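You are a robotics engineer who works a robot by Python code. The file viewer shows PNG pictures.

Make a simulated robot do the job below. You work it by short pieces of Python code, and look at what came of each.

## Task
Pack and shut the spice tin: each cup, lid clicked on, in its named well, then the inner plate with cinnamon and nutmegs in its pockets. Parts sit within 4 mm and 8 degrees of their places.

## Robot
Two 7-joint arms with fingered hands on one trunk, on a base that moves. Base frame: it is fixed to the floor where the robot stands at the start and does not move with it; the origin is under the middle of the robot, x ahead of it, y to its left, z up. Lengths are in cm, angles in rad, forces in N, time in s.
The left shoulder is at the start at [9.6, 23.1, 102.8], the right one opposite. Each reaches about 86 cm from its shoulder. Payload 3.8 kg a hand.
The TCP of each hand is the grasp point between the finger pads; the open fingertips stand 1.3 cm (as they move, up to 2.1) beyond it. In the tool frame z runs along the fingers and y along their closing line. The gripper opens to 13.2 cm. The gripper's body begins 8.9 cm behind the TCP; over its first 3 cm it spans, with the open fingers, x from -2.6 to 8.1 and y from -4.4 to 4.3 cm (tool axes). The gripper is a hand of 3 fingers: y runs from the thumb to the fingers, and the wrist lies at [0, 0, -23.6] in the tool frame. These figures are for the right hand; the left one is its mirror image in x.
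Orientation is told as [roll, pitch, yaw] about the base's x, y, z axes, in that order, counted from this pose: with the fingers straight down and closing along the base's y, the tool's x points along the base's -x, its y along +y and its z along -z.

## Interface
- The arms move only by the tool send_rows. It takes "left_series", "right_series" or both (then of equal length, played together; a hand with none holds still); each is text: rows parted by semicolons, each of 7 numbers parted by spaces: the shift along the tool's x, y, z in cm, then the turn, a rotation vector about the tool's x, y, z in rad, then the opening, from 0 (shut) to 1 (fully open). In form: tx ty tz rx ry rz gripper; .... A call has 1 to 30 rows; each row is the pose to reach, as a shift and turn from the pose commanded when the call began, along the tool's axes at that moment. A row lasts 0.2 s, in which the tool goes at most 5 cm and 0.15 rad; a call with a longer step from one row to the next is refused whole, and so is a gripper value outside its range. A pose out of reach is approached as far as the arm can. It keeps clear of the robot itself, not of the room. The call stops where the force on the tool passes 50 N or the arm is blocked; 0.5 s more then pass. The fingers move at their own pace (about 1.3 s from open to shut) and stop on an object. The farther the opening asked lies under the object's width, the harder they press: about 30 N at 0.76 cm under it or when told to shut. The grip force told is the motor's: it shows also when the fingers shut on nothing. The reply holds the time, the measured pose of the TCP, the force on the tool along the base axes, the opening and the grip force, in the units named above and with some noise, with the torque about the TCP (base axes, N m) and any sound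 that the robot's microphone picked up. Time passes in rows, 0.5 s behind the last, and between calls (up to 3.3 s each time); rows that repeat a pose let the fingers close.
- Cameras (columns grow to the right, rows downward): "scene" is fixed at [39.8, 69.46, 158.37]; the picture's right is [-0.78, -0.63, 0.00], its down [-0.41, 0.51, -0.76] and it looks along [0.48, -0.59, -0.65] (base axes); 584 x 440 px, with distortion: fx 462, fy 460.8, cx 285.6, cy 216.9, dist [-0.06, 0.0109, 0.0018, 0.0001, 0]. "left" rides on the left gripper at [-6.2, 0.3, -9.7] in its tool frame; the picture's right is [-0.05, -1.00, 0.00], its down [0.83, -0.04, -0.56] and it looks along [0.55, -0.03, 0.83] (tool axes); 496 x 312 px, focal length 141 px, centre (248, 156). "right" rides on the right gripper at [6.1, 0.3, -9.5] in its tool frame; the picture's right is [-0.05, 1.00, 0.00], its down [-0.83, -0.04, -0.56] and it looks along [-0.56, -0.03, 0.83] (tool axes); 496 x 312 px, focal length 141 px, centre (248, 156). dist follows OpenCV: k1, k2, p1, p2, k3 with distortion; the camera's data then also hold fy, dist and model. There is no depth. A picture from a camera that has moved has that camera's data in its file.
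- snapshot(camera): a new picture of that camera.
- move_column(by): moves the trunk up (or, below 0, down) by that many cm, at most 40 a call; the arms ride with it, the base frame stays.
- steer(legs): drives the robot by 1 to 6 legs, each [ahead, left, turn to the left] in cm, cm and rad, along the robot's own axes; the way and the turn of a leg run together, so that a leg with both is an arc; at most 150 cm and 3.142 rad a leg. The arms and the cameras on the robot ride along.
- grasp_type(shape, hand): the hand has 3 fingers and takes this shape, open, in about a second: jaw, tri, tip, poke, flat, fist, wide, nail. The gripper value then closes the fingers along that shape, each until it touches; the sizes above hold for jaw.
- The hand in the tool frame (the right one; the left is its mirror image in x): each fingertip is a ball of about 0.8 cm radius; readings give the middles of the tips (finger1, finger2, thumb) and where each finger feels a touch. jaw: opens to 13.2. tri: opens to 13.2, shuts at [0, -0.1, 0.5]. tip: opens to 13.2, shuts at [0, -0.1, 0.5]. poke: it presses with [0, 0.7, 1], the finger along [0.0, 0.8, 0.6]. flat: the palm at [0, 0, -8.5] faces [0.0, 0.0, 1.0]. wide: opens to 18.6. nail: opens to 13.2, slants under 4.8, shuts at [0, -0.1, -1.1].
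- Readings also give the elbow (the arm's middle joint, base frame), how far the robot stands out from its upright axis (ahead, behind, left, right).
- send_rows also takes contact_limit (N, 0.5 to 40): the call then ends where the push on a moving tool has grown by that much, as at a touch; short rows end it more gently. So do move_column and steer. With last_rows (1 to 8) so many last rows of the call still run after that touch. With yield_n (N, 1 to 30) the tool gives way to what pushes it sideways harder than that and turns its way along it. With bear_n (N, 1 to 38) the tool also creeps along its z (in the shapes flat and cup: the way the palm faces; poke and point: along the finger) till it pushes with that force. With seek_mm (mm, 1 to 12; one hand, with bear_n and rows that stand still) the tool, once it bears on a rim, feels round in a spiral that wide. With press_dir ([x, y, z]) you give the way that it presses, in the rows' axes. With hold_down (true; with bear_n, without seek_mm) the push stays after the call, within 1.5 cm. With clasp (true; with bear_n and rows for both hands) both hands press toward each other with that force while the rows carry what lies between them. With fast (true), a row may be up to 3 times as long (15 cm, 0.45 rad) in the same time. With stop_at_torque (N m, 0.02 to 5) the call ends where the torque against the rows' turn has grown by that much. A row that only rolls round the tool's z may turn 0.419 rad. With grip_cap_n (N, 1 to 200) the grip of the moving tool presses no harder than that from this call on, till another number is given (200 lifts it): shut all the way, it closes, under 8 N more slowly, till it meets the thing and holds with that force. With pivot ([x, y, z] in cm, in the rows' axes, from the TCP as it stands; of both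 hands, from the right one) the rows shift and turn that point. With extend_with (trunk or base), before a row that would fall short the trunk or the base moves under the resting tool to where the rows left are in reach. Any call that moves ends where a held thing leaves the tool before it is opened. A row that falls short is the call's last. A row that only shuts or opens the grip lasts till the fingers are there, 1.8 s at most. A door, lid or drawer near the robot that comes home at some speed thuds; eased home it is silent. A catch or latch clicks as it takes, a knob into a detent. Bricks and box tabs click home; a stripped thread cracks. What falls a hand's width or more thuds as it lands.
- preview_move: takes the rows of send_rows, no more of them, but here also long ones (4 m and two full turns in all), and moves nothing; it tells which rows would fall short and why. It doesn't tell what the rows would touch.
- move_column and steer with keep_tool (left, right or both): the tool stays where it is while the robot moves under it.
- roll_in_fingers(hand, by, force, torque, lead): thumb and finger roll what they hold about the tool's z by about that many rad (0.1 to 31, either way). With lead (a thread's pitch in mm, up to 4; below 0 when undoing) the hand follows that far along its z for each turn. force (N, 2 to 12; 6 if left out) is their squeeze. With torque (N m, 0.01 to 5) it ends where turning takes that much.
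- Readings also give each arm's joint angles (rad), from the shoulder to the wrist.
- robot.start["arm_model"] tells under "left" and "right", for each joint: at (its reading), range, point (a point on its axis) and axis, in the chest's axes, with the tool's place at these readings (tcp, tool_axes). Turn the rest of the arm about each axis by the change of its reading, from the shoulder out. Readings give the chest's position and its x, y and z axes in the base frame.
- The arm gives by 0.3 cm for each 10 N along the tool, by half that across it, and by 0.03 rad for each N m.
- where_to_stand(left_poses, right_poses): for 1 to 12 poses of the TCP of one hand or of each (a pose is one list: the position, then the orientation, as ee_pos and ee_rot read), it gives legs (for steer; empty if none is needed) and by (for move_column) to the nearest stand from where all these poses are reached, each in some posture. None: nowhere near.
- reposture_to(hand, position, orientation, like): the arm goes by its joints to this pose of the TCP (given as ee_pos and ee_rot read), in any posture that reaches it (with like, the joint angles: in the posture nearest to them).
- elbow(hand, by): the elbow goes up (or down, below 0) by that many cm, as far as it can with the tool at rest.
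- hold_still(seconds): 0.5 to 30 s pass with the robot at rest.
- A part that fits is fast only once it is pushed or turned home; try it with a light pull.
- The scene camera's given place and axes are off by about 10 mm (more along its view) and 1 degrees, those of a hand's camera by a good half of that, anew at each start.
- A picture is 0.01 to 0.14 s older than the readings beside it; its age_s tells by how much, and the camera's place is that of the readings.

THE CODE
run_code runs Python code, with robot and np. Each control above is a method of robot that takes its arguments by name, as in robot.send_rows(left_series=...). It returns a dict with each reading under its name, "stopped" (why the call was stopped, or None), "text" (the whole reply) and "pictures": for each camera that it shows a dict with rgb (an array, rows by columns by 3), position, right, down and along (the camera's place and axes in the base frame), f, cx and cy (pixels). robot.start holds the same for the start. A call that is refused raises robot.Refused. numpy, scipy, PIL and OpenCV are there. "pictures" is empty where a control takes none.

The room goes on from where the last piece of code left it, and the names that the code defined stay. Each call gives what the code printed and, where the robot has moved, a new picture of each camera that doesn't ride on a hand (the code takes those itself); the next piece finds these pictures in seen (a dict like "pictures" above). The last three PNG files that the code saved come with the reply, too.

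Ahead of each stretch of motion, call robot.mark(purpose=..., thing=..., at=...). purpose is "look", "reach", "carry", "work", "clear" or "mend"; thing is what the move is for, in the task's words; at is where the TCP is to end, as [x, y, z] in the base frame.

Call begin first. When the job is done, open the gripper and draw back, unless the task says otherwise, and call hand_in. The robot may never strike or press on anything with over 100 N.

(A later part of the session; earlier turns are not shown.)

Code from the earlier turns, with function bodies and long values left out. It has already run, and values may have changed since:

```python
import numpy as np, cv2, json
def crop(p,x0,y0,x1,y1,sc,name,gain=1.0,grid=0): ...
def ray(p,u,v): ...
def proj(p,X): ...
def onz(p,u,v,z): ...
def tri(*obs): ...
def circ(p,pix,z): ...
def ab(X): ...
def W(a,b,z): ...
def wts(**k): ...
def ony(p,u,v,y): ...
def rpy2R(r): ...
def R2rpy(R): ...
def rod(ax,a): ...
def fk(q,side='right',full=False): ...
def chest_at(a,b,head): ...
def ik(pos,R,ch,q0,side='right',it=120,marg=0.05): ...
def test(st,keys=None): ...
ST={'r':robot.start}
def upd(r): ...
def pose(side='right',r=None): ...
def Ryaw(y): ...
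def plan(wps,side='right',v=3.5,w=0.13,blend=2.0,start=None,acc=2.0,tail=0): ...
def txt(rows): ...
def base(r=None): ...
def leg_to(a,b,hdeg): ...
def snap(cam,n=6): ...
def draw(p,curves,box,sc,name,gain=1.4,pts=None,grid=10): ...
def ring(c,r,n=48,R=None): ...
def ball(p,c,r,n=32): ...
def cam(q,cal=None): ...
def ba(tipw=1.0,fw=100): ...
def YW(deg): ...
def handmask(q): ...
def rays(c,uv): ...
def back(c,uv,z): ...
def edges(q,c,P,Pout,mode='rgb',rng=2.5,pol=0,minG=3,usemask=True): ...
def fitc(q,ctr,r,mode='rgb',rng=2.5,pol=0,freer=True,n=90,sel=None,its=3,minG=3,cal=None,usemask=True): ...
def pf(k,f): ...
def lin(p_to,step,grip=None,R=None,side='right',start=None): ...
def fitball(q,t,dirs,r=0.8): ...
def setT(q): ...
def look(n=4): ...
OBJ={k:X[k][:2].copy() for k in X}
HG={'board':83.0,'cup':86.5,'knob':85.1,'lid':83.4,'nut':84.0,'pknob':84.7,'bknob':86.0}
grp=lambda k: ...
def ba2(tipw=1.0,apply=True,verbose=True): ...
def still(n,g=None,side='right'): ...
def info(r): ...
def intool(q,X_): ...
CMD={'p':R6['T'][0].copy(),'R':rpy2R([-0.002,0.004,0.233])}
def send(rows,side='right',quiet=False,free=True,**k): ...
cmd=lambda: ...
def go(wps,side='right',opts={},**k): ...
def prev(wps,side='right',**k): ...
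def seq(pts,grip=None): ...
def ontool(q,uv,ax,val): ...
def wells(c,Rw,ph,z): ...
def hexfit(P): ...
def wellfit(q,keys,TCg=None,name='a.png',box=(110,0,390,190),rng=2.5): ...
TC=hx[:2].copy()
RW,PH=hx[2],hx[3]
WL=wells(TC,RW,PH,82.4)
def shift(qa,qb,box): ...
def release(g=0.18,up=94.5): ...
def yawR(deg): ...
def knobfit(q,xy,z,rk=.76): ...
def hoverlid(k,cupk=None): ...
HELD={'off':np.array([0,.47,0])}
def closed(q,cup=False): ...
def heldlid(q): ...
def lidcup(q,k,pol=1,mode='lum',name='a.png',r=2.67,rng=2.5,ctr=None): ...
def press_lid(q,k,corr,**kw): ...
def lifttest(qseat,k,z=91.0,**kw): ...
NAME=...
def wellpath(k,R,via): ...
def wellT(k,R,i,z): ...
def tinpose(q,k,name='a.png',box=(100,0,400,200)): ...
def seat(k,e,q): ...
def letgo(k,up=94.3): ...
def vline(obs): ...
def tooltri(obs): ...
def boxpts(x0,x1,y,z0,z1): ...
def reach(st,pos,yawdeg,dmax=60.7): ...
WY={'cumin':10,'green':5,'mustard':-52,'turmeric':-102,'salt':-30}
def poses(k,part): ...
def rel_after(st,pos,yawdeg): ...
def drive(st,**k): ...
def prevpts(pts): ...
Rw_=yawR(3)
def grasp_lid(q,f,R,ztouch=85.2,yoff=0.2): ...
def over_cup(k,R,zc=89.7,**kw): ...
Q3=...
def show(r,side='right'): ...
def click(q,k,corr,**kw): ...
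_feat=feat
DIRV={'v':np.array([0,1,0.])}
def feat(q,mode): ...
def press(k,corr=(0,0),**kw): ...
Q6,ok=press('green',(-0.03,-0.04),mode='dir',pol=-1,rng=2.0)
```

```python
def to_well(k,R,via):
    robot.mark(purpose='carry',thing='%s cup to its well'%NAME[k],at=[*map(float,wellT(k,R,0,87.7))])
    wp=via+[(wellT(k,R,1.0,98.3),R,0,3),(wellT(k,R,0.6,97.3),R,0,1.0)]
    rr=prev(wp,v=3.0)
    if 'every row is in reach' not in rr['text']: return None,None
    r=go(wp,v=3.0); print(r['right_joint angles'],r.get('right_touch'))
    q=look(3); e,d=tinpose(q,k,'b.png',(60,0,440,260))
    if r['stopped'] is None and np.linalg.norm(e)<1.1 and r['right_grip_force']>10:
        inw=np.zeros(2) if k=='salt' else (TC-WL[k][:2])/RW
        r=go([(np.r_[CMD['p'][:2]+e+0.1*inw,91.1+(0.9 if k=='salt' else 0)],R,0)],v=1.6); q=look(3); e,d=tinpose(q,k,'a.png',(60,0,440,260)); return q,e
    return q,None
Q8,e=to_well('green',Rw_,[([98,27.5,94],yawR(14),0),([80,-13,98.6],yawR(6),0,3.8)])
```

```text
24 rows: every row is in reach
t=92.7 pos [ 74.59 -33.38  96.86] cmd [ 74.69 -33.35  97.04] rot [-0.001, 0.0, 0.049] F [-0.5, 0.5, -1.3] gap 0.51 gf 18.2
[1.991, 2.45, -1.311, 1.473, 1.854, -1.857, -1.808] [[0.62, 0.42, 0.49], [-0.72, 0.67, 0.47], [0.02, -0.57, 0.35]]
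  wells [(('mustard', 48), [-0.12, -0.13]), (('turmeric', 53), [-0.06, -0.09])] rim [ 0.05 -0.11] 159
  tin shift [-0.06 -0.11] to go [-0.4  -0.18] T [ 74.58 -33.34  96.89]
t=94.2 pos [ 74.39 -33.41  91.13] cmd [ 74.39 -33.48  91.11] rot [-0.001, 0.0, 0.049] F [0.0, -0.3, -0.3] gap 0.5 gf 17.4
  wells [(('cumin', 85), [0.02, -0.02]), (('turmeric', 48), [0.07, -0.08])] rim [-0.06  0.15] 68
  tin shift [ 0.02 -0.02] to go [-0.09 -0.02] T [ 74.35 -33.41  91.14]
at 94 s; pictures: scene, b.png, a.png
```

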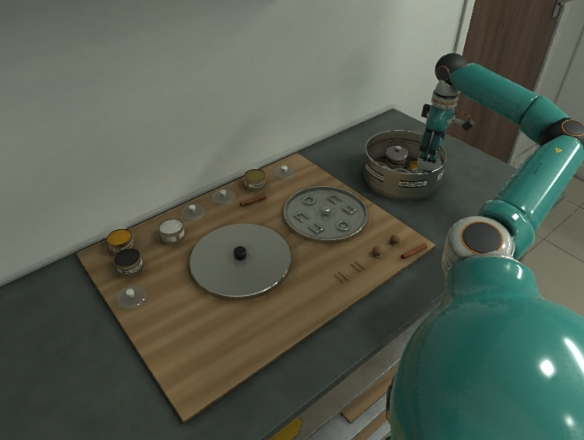

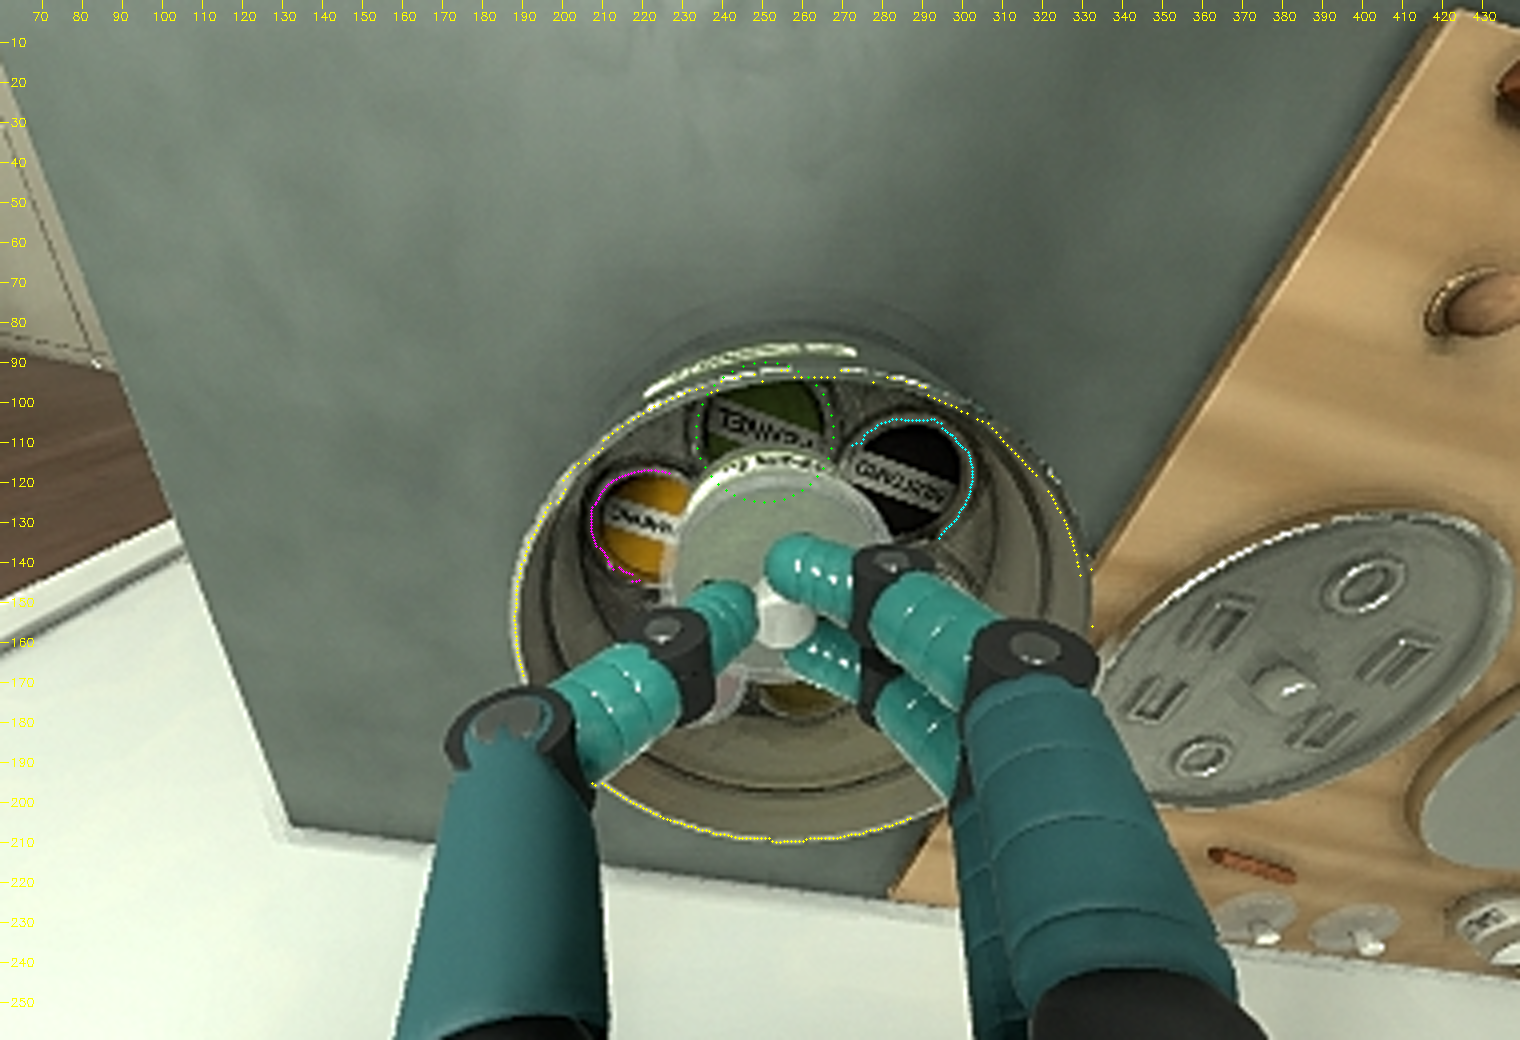

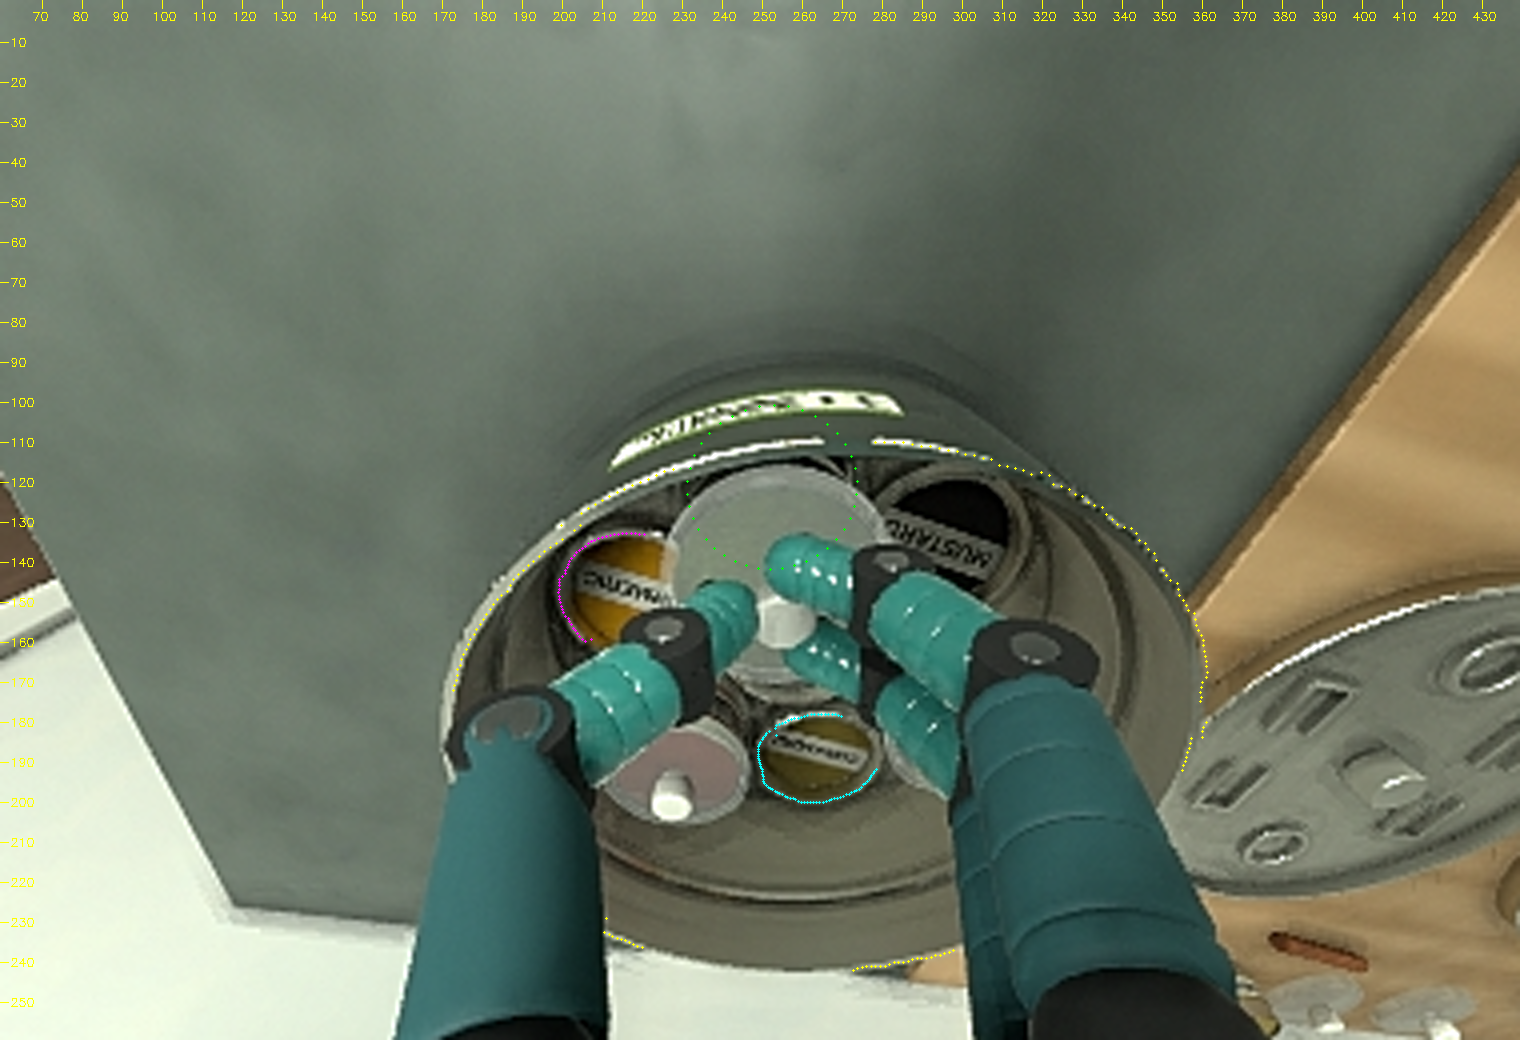

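```python
def seat(k,e,q):
    c=CMD['p']+np.r_[e,0]; dz=CMD['p'][2]-q['T'][0][2]
    r=send(seq([([c[0],c[1],88.8+dz],None,0.45),([c[0],c[1],87.2+dz],None,0.14)]),contact_limit=3)
    q2=look(3); tinpose(q2,k,box=(60,0,440,260)); z=q2['T'][0][2]; print('seat z',z); return z<87.95 and r['stopped'] is not None
if seat('green',e*0.7,Q8): Q9=letgo('green')
```

```text
t=97.9 pos [ 74.43 -33.36  87.71] cmd [ 74.33 -33.49  87.71] rot [-0.001, 0.0, 0.049] F [-0.2, -0.2, 0.0] gap 0.59 gf 17.7
   | stopped in row 16 (right hand): the force on the tool changed by as much as was asked; the commanded pose now lies on the row's line, as far along as the tool got
  wells [(('cumin', 108), [0.0, -0.01]), (('salt', 50), [0.04, -0.06])] rim [-0.14  0.03] 105
  tin shift [ 0.   -0.01] to go [-0.11  0.04] T [ 74.35 -33.47  87.72]
seat z 87.7181547073125
t=100.5 pos [ 74.44 -33.38  94.36] cmd [ 74.37 -33.45  94.32] rot [-0.001, 0.0, 0.049] F [0.1, -0.3, 0.1] gap 2.25 gf 0.0
  knob brown [-0.37 -0.44] 32
  knob red [0.02 0.13] 90
  knob green [0.12 0.03] 90
at 100 s; pictures: scene, a.png, b.png
```

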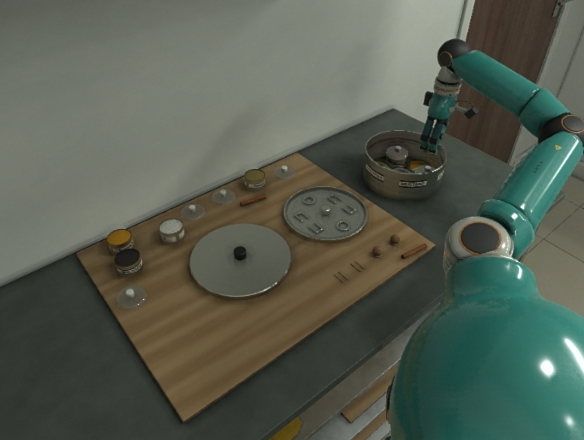

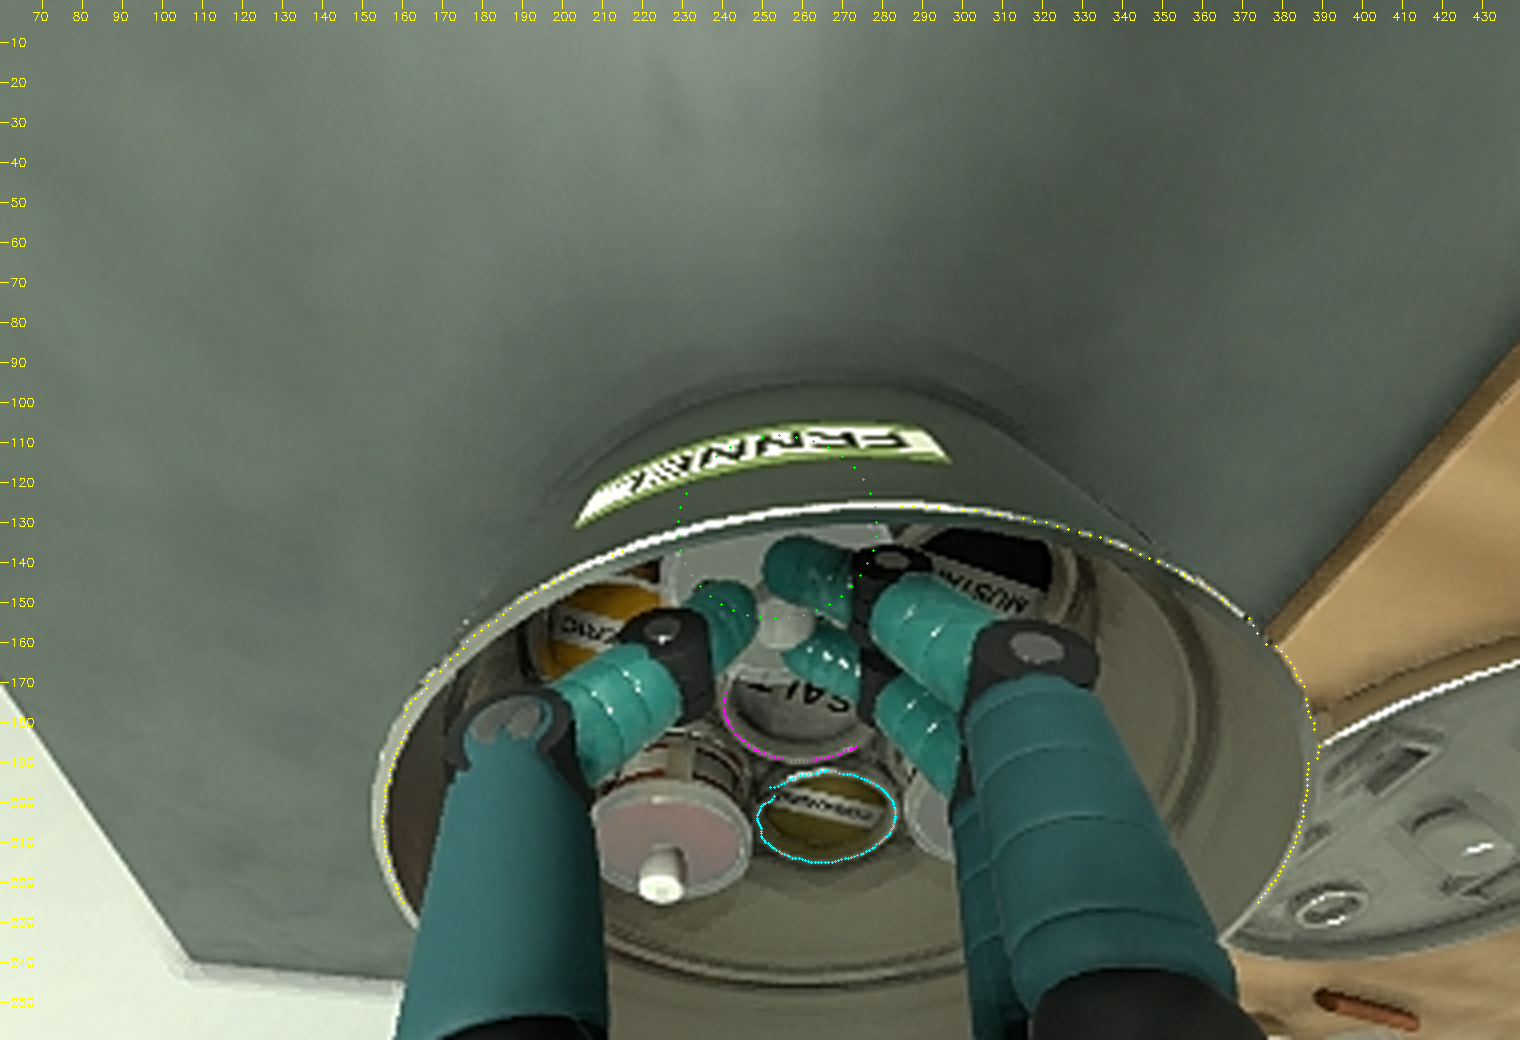

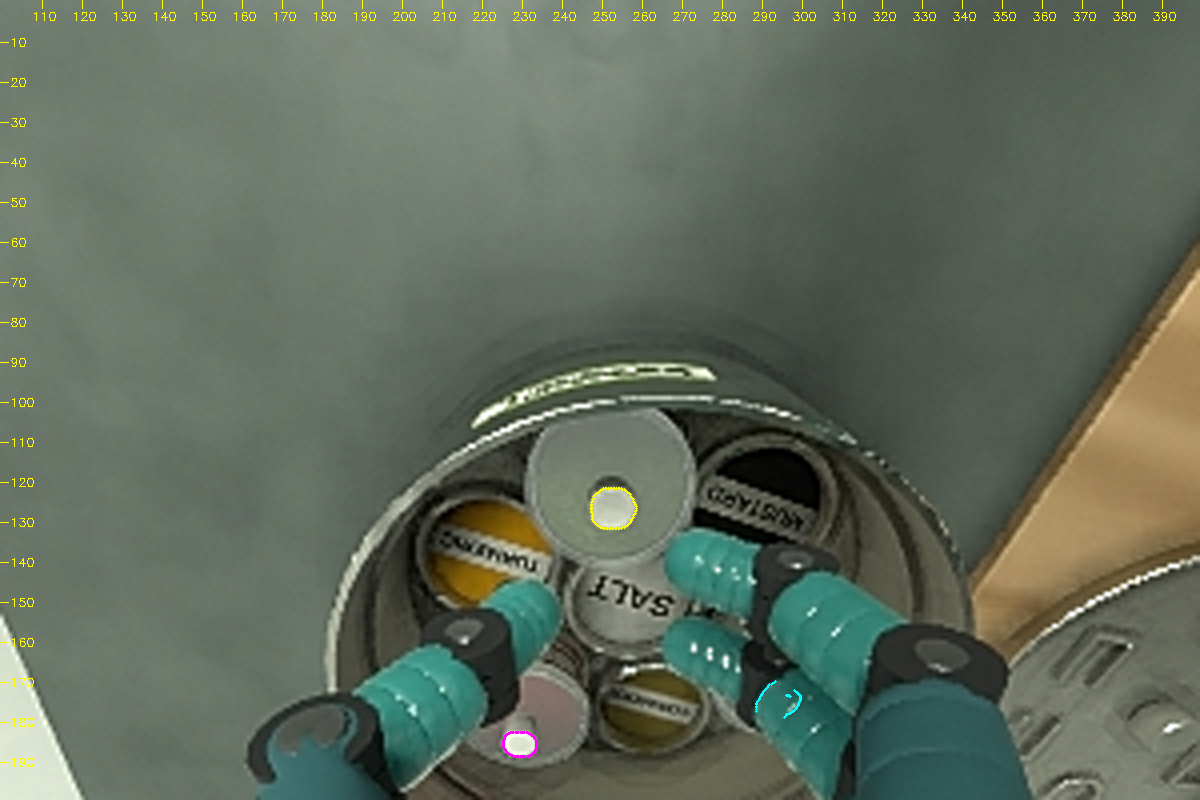

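```python
qn=np.array(ST['r']['right_joint angles'])
for st in [(27.1,36,44),(27.1,37,43),(27.1,37.5,42),(27.1,38,42),(27.1,38,44),(27.1,37,46),(27.1,39,41)]:
    o=[]
    for k,part in [('cumin','board'),('cumin','well'),('salt','board'),('salt','well'),('mustard','board')]:
        rs=[reach(st,p,y,62) for p,y in poses(k,part)]; o.append('%s-%s %s %.1f'%(k[:3],part[0],all(x[0] for x in rs),max(x[1] for x in rs)))
    print(st,o)
ch=chest_at(27.1,37.5,np.radians(43))
for k in ['cumin','salt']:
    for p,y in poses(k,'well')+[(np.r_[WL[k][:2],92.5],WY[k])]:
        q,e,er=ik(p,yawR(y),ch,qn,marg=0.01); print(k,p,q,round(e,2))
```

```text
(27.1, 36, 44) ['cum-b True 59.8', 'cum-w True 59.5', 'sal-b True 60.2', 'sal-w False 57.0', 'mus-b True 61.1']
(27.1, 37, 43) ['cum-b True 60.1', 'cum-w True 60.0', 'sal-b True 60.2', 'sal-w True 57.6', 'mus-b True 60.9']
(27.1, 37.5, 42) ['cum-b True 60.3', 'cum-w True 60.2', 'sal-b True 60.4', 'sal-w True 57.8', 'mus-b True 61.0']
(27.1, 38, 42) ['cum-b True 60.4', 'cum-w True 60.5', 'sal-b True 60.3', 'sal-w True 58.1', 'mus-b True 60.7']
(27.1, 38, 44) ['cum-b True 60.3', 'cum-w True 60.8', 'sal-b True 59.8', 'sal-w True 58.5', 'mus-b True 60.0']
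(27.1, 37, 46) ['cum-b True 59.9', 'cum-w True 60.4', 'sal-b True 59.5', 'sal-w False 58.1', 'mus-b True 59.8']
(27.1, 39, 41) ['cum-b True 60.8', 'cum-w True 61.1', 'sal-b True 60.4', 'sal-w True 58.7', 'mus-b True 60.6']
cumin [ 87.66 -30.83  87.7 ] [ 2.1   2.4  -1.77  0.93  1.83 -1.63 -2.23] 0.0
cumin [ 87.66 -30.83  97.5 ] [ 1.9   2.29 -1.37  0.67  1.72 -1.88 -2.34] 0.0
cumin [ 87.66 -30.83  92.5 ] [ 2.02  2.37 -1.59  0.84  1.79 -1.75 -2.27] 0.0
salt [ 81.01 -32.05  87.7 ] [ 1.68  2.55 -1.84  1.13  2.22 -1.4  -1.65] 0.0
salt [ 81.01 -32.05  97.5 ] [ 1.95  2.52 -1.42  0.92  1.75 -1.88 -1.62] 0.0
salt [ 81.01 -32.05  92.5 ] [ 1.63  2.56 -1.72  1.05  2.21 -1.53 -1.67] 0.01
at 100 s; pictures: none, as the robot has not moved
```

```python
S3_=(27.1,38,42)
Ra=yawR(-8); hv=np.r_[OBJ['A'],87.4]-Ra@[0,.2,0]
pp,yy=rel_after(S3_,W(99,9,96),-3); print(pp,yy)
robot.mark(purpose='reach',thing='lid for the coriander cup',at=[hv[0],hv[1],85.2])
r=go([(pp,yawR(yy),0.22)],v=3)
r=drive(S3_)
prevpts([(hv+[0,0,2],Ra),(hv-[0,0,2.3],Ra),(np.r_[OBJ['A'],89.8],Ra),(np.r_[OBJ['cumin'],90.3],Ra),(np.r_[OBJ['cumin'],87.8],Ra),(np.r_[OBJ['cumin'],91],Ra),([97,-13,98.4],yawR(5)),(np.r_[WL['cumin'][:2],98.2],yawR(12)),(np.r_[WL['cumin'][:2],87.5],yawR(12))])
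```

```text
[ 85.08 -32.84  96.  ] -17.647435310980853
t=102.1 pos [ 85.31 -32.68  96.04] cmd [ 85.22 -32.75  96.02] rot [-0.001, -0.003, -0.311] F [-0.2, -0.8, -0.3] gap 2.72 gf 0.0
t=103.7 pos [ 98.92 -11.46  96.09] cmd [ 98.86 -11.52  96.07] rot [0.0, -0.004, -0.052] F [0.1, -0.5, -0.9] gap 2.68 gf 0.0
leg [3.011, 5.589, 0.256] base [27.11 38.13 41.79] pred [ 98.71 -11.65  96.02] [39.2, 28.7, 49.8, 75.7]
every row is in reach
at 104 s; pictures: scene
```

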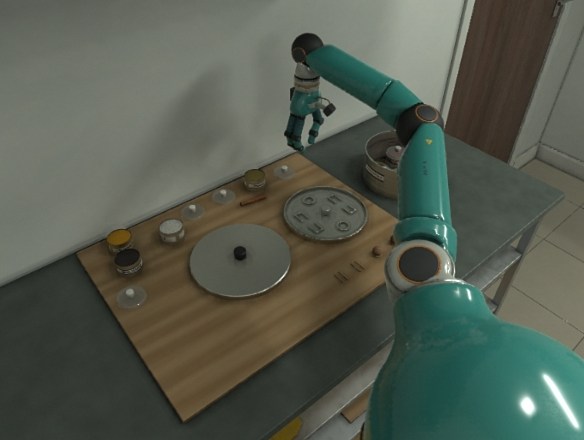

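```python
QF=look(4); crop(QF,0,0,496,312,3,'b.png',1.5,20)
for k in 'AB': f=knobfit(QF,OBJ[k],HG['knob']); pf(k,f); print(OBJ[k])
f=fitc(QF,np.r_[OBJ['cumin'],86.5],2.68,'lum',2.5); pf('cumin',f); print(OBJ['cumin'])
r=go([(hv+[-1.0,0,2.6],Ra,0.22),(hv,Ra,0.22,1.3)],v=2.5,tail=1,opts=dict())
Q1,f,fc=hoverlid('A','cumin')
```

```text
A         c=[106.40 -12.24 84.97] r=0.760 rms=0.33 n=82
[106.4  -12.31]
B         c=[110.40 5.04 84.97] r=0.760 rms=0.45 n=56
[111.78   5.88]
cumin     None
[108.94  -3.08]
t=105.7 pos [106.7  -12.47  87.38] cmd [106.57 -12.48  87.39] rot [0.004, -0.003, -0.135] F [-0.8, 0.0, 0.1] gap 2.68 gf 0.1
knob      c=[106.50 -12.36 84.97] r=0.760 rms=0.23 n=88
disc      c=[106.46 -12.31 83.40] r=3.060 rms=0.62 n=46
model [106.4  -12.31] in tool [0.24 0.06 2.46] T [106.73 -12.47  87.43]
cumin     c=[109.09 -3.19 86.55] r=2.720 rms=0.16 n=57
model [108.94  -3.08]
at 106 s; pictures: scene, b.png, a.png
```

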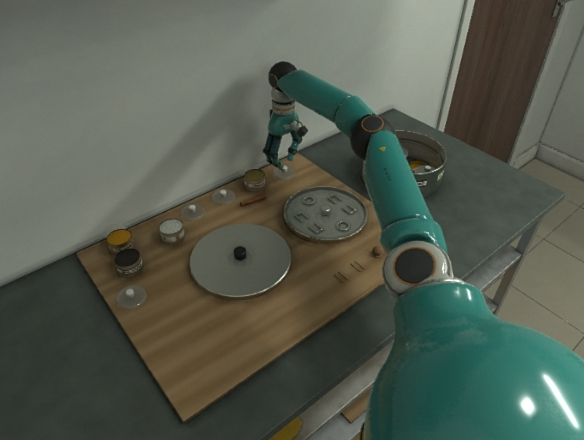

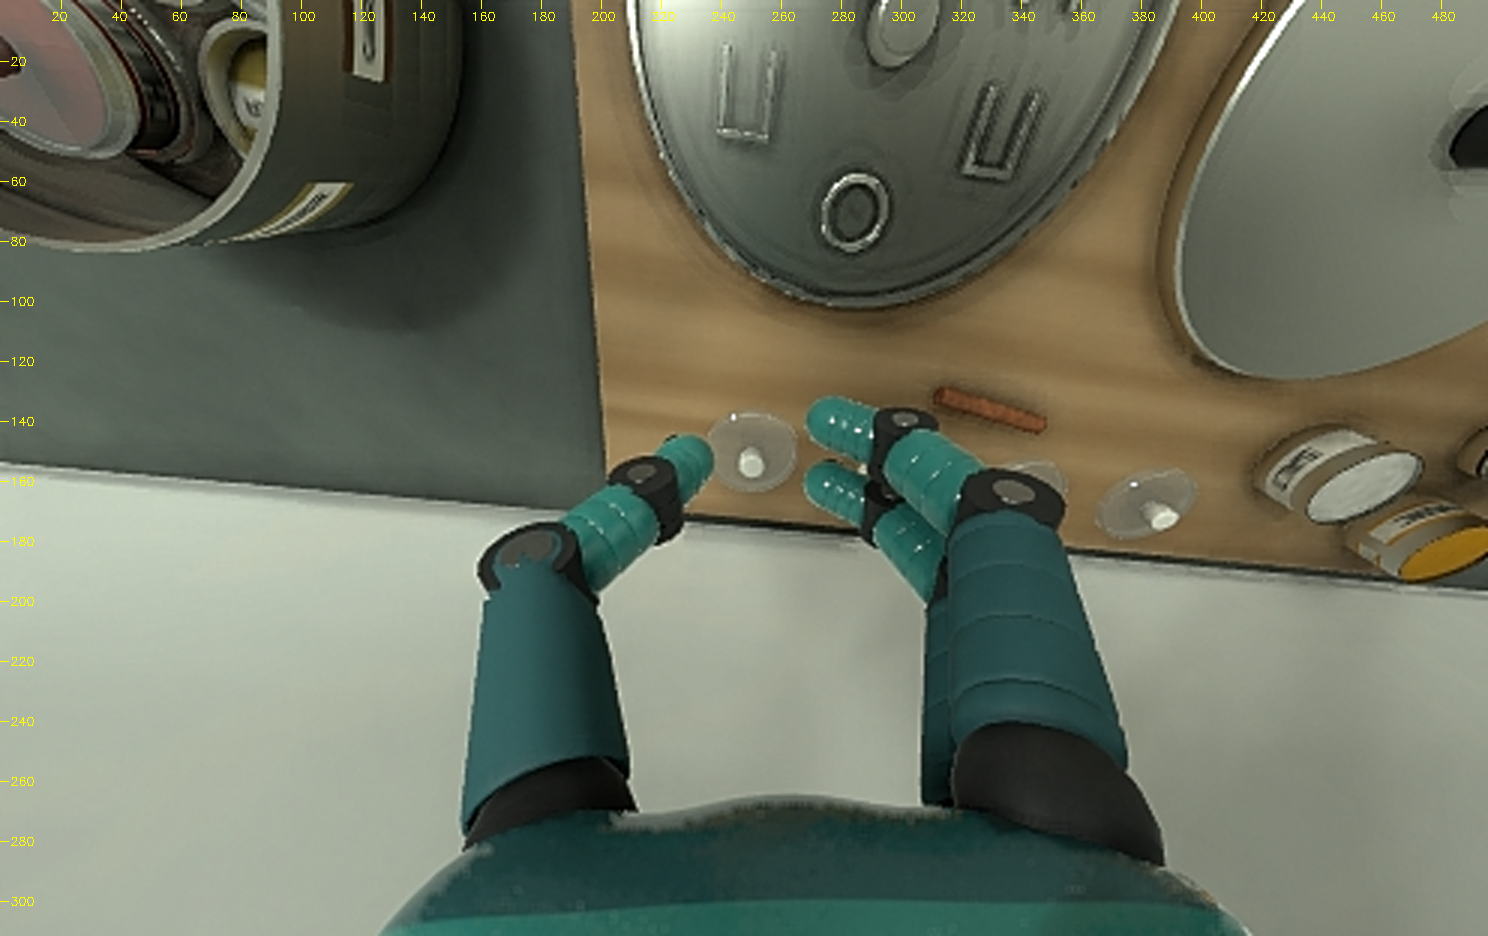

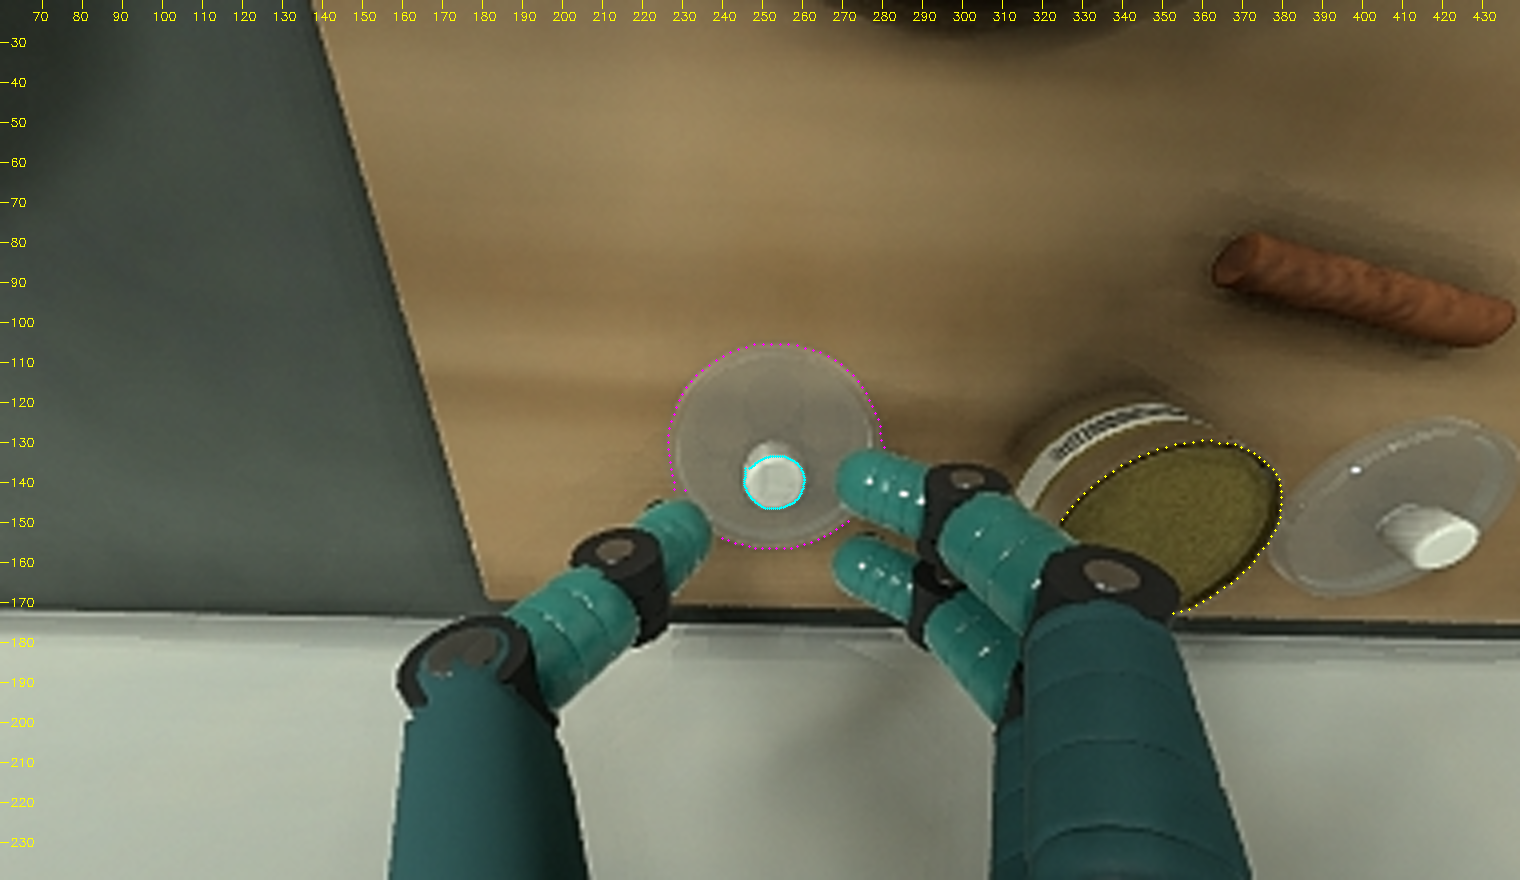

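```python
print('wall junction',ab(back(cam(Q1),[(260,176)],82.1)[0]),'board edge',ab(back(cam(Q1),[(260,171.5)],82.8)[0]))
OBJ['cumin']=(OBJ['cumin']+np.array([108.99,-3.14]))/2
_lidcup=lidcup
def lidcup(q,k,mode='auto',**kw):
    if mode=='auto':
        c=cam(q); m=q['mask']
        def col(r):
            uv=proj(c,ring(np.r_[OBJ[k],86.5],r,120)).round().astype(int); ok=~m[uv[:,1],uv[:,0]]; return np.median(q['rgb'][uv[ok,1],uv[ok,0]],0)
        d=col(2.2)-col(2.92); ch=d-d.mean(); print('colour step',d)
        v=ch*3+d.mean()*(0.25 if np.linalg.norm(ch)>6 else 1); DIRV['v']=v/np.linalg.norm(v)*1.7
        kw.pop('pol',None); kw.setdefault('rng',2.0); return _lidcup(q,k,mode='dir',pol=-1,**kw)
    return _lidcup(q,k,mode=mode,**kw)
Q2,ok=grasp_lid(Q1,f,Ra); print(ok)
if ok: Q3,fc=over_cup('cumin',Ra)
```

```text
wall junction [114.4   11.44] board edge [112.9   11.28]
t=106.9 pos [106.32 -12.54  85.27] cmd [106.32 -12.57  85.32] rot [0.004, -0.003, -0.136] F [0.3, -0.7, 0.0] gap 2.68 gf 0.0
t=109.0 pos [106.3  -12.58  85.25] cmd [106.32 -12.57  85.2 ] rot [0.002, -0.003, -0.136] F [0.18, -0.21, 1.56] gap 0.65 gf 12.2
{'mean force': [0.18, -0.21, 1.56], 'wrist_torque': [0.0, -0.02, 0.01], 'fingertips': [[1.21, 0.95, 0.46], [-1.24, 1.34, 0.5], [-0.04, -0.88, 0.35]], 'touch': [[0.59, 0.79, 0.48], [-0.69, 0.94, 0.44], [0.0, -0.29, 0.44]]}
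held: touch y 0.45 knob [-0.21  0.41  0.24] n 73 disc [0.06 0.43 1.75] 2.98 77
off [-0.11  0.44  0.  ]
True
t=111.3 pos [108.64  -3.59  89.3 ] cmd [108.7   -3.57  89.24] rot [0.002, -0.003, -0.136] F [0.0, 0.3, 0.4] gap 0.6 gf 12.3
colour step [-12.25  -9.62  -8.62]
cup       c=[109.07 -3.18 86.50] r=2.670 rms=0.48 n=56
cup free r c=[109.28 -3.13 86.50] r=2.843 rms=0.50 n=59
in tool: cup [-0.33  0.47  2.8 ] model cup [-0.22  0.53  2.8 ] held [-0.11  0.44  0.  ] knob now [-0.19  0.41  0.24]
at 111 s; pictures: scene, a.png
```

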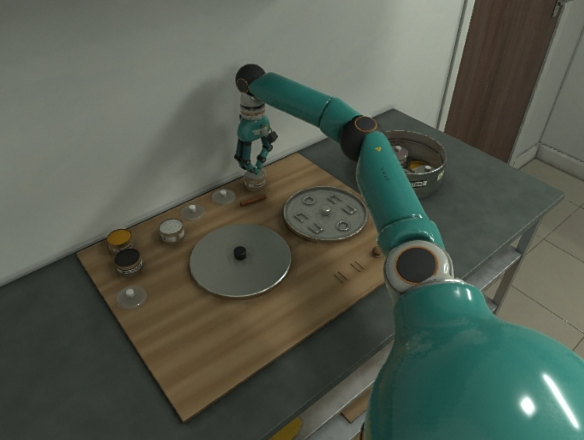

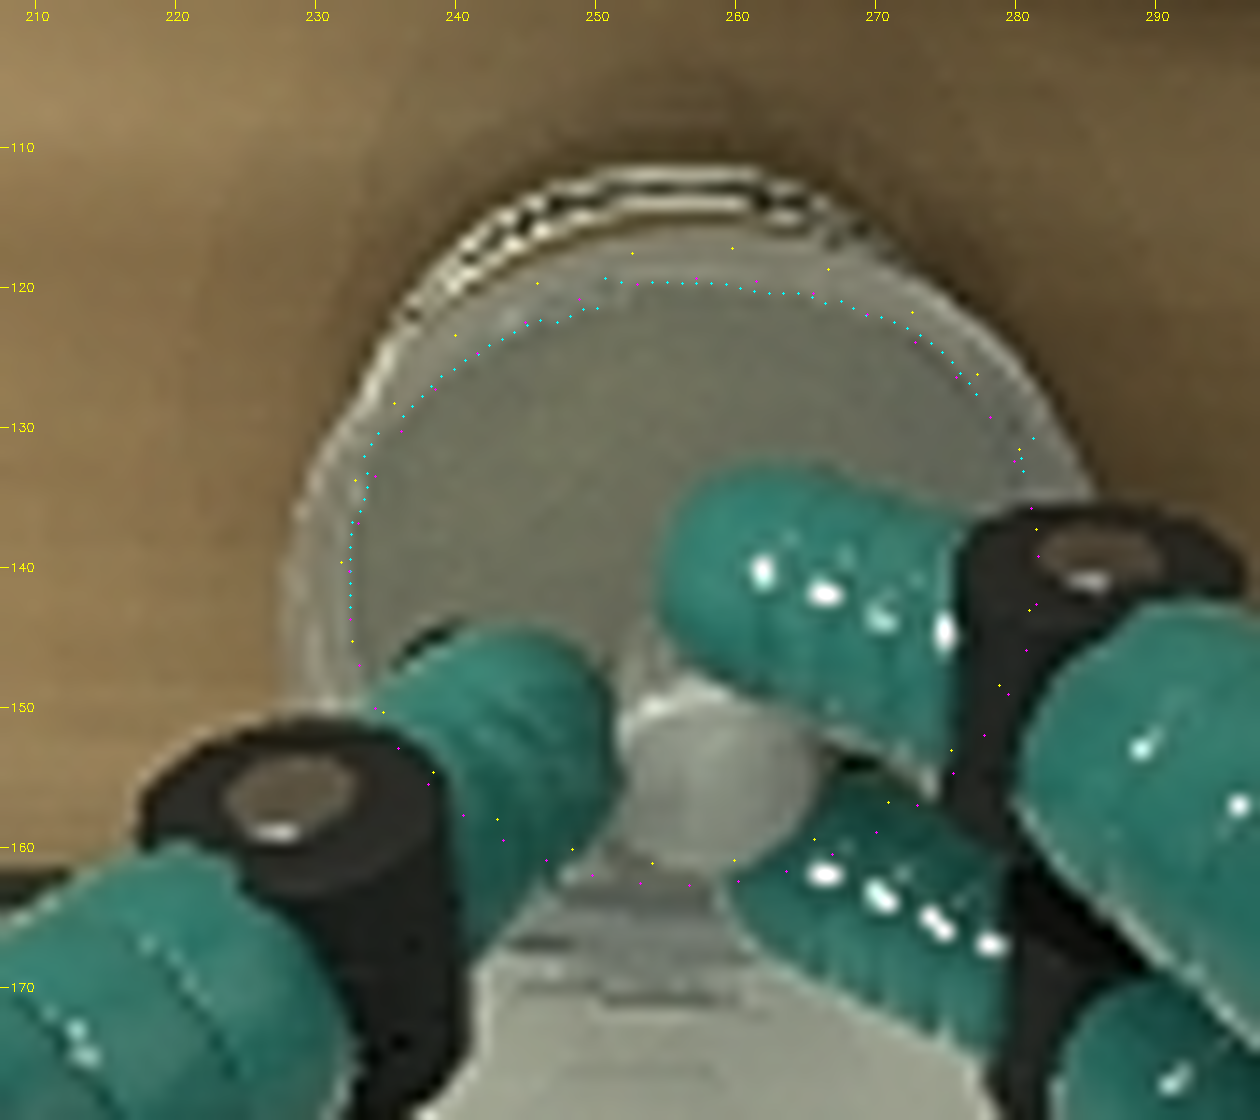

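```python
robot.mark(purpose='work',thing='press the lid onto the coriander cup',at=[CMD['p'][0],CMD['p'][1],88.2])
Q4,e=press_lid(Q3,'cumin',(-0.15,0.04))
print(shift(Q3,Q4,(246,108,270,115)),Q4['T'][0])
```

```text
t=112.2 pos [108.97  -3.51  88.76] cmd [108.86  -3.55  88.84] rot [0.0, -0.001, -0.136] F [0.0, -0.8, -0.2] gap 0.6 gf 12.5
colour step [-5.83 -3.5  -2.  ]
cup       c=[109.13 -3.11 86.50] r=2.670 rms=0.56 n=55
cup free r c=[109.22 -3.07 86.50] r=2.753 rms=0.50 n=61
in tool: cup [-0.15  0.42  2.27] model cup [0.   0.39 2.27] held [-0.11  0.44  0.  ] knob now [-0.19  0.41  0.24]
left [-0.05 -0.02]
(array([-0.59, -0.52]), 0.72) [108.91  -3.5   88.77]
at 112 s; pictures: scene, a.png
```

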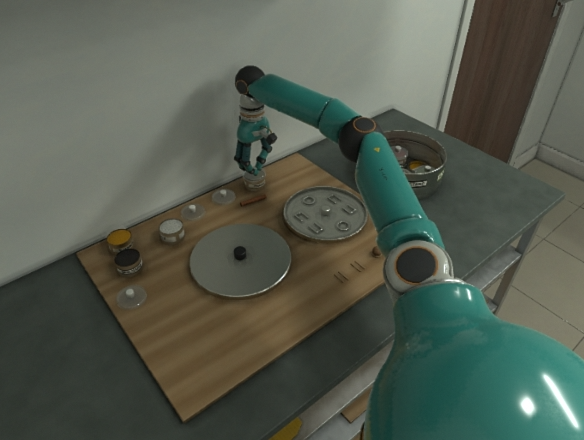

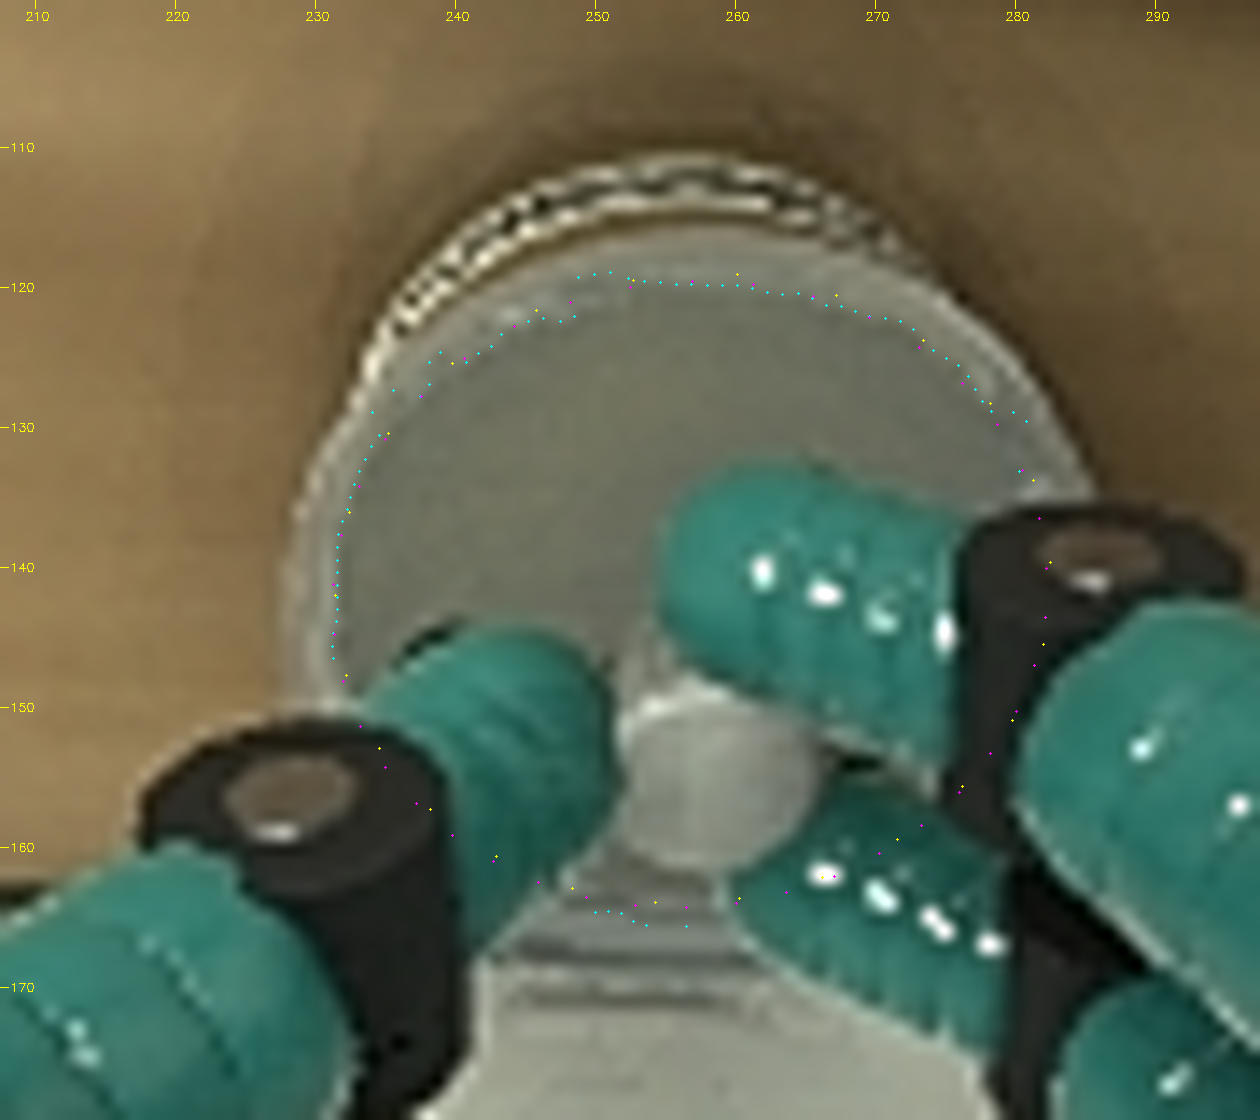

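```python
Q6,ok=press('cumin'); print(ok,HELD)
```

```text
t=113.8 pos [108.92  -3.59  88.24] cmd [108.86  -3.55  87.93] rot [0.002, -0.005, -0.138] F [0.76, -1.02, 10.41] gap 0.62 gf 17.1
   | heard: snap
{'mean force': [0.76, -1.02, 10.41], 'wrist_torque': [-0.07, 0.01, 0.0], 'fingertips': [[1.21, 0.95, 0.46], [-1.16, 1.23, 0.42], [-0.04, -0.88, 0.35]], 'touch': [[0.82, 0.69, 0.7], [-0.66, 0.99, 0.28], [-0.01, -0.5, 0.7]]}
colour step [-16.67 -12.33 -10.33]
cup       c=[109.08 -3.15 86.50] r=2.670 rms=0.43 n=64
cup free r c=[109.06 -3.16 86.50] r=2.641 rms=0.39 n=66
in tool: cup [-0.12  0.45  1.73] model cup [-0.    0.47  1.73] held [-0.11  0.44  0.  ] knob now [-0.25  0.41  0.24]
t=115.1 pos [108.97  -3.54  90.69] cmd [108.9   -3.55  90.89] rot [0.001, -0.002, -0.137] F [0.3, -0.6, -0.6] gap 0.49 gf 17.9
cup disc shift (array([ 0.09, -0.2 ]), 0.5) label (array([-0.1 , -0.25]), 0.48) touch [[0.55, 0.65, 0.49], [-0.72, 1.02, 0.43], [0.04, -0.4, 0.35]]
True {'off': array([-0.11,  0.44,  0.  ])}
at 115 s; pictures: scene, a.png, b.png
```

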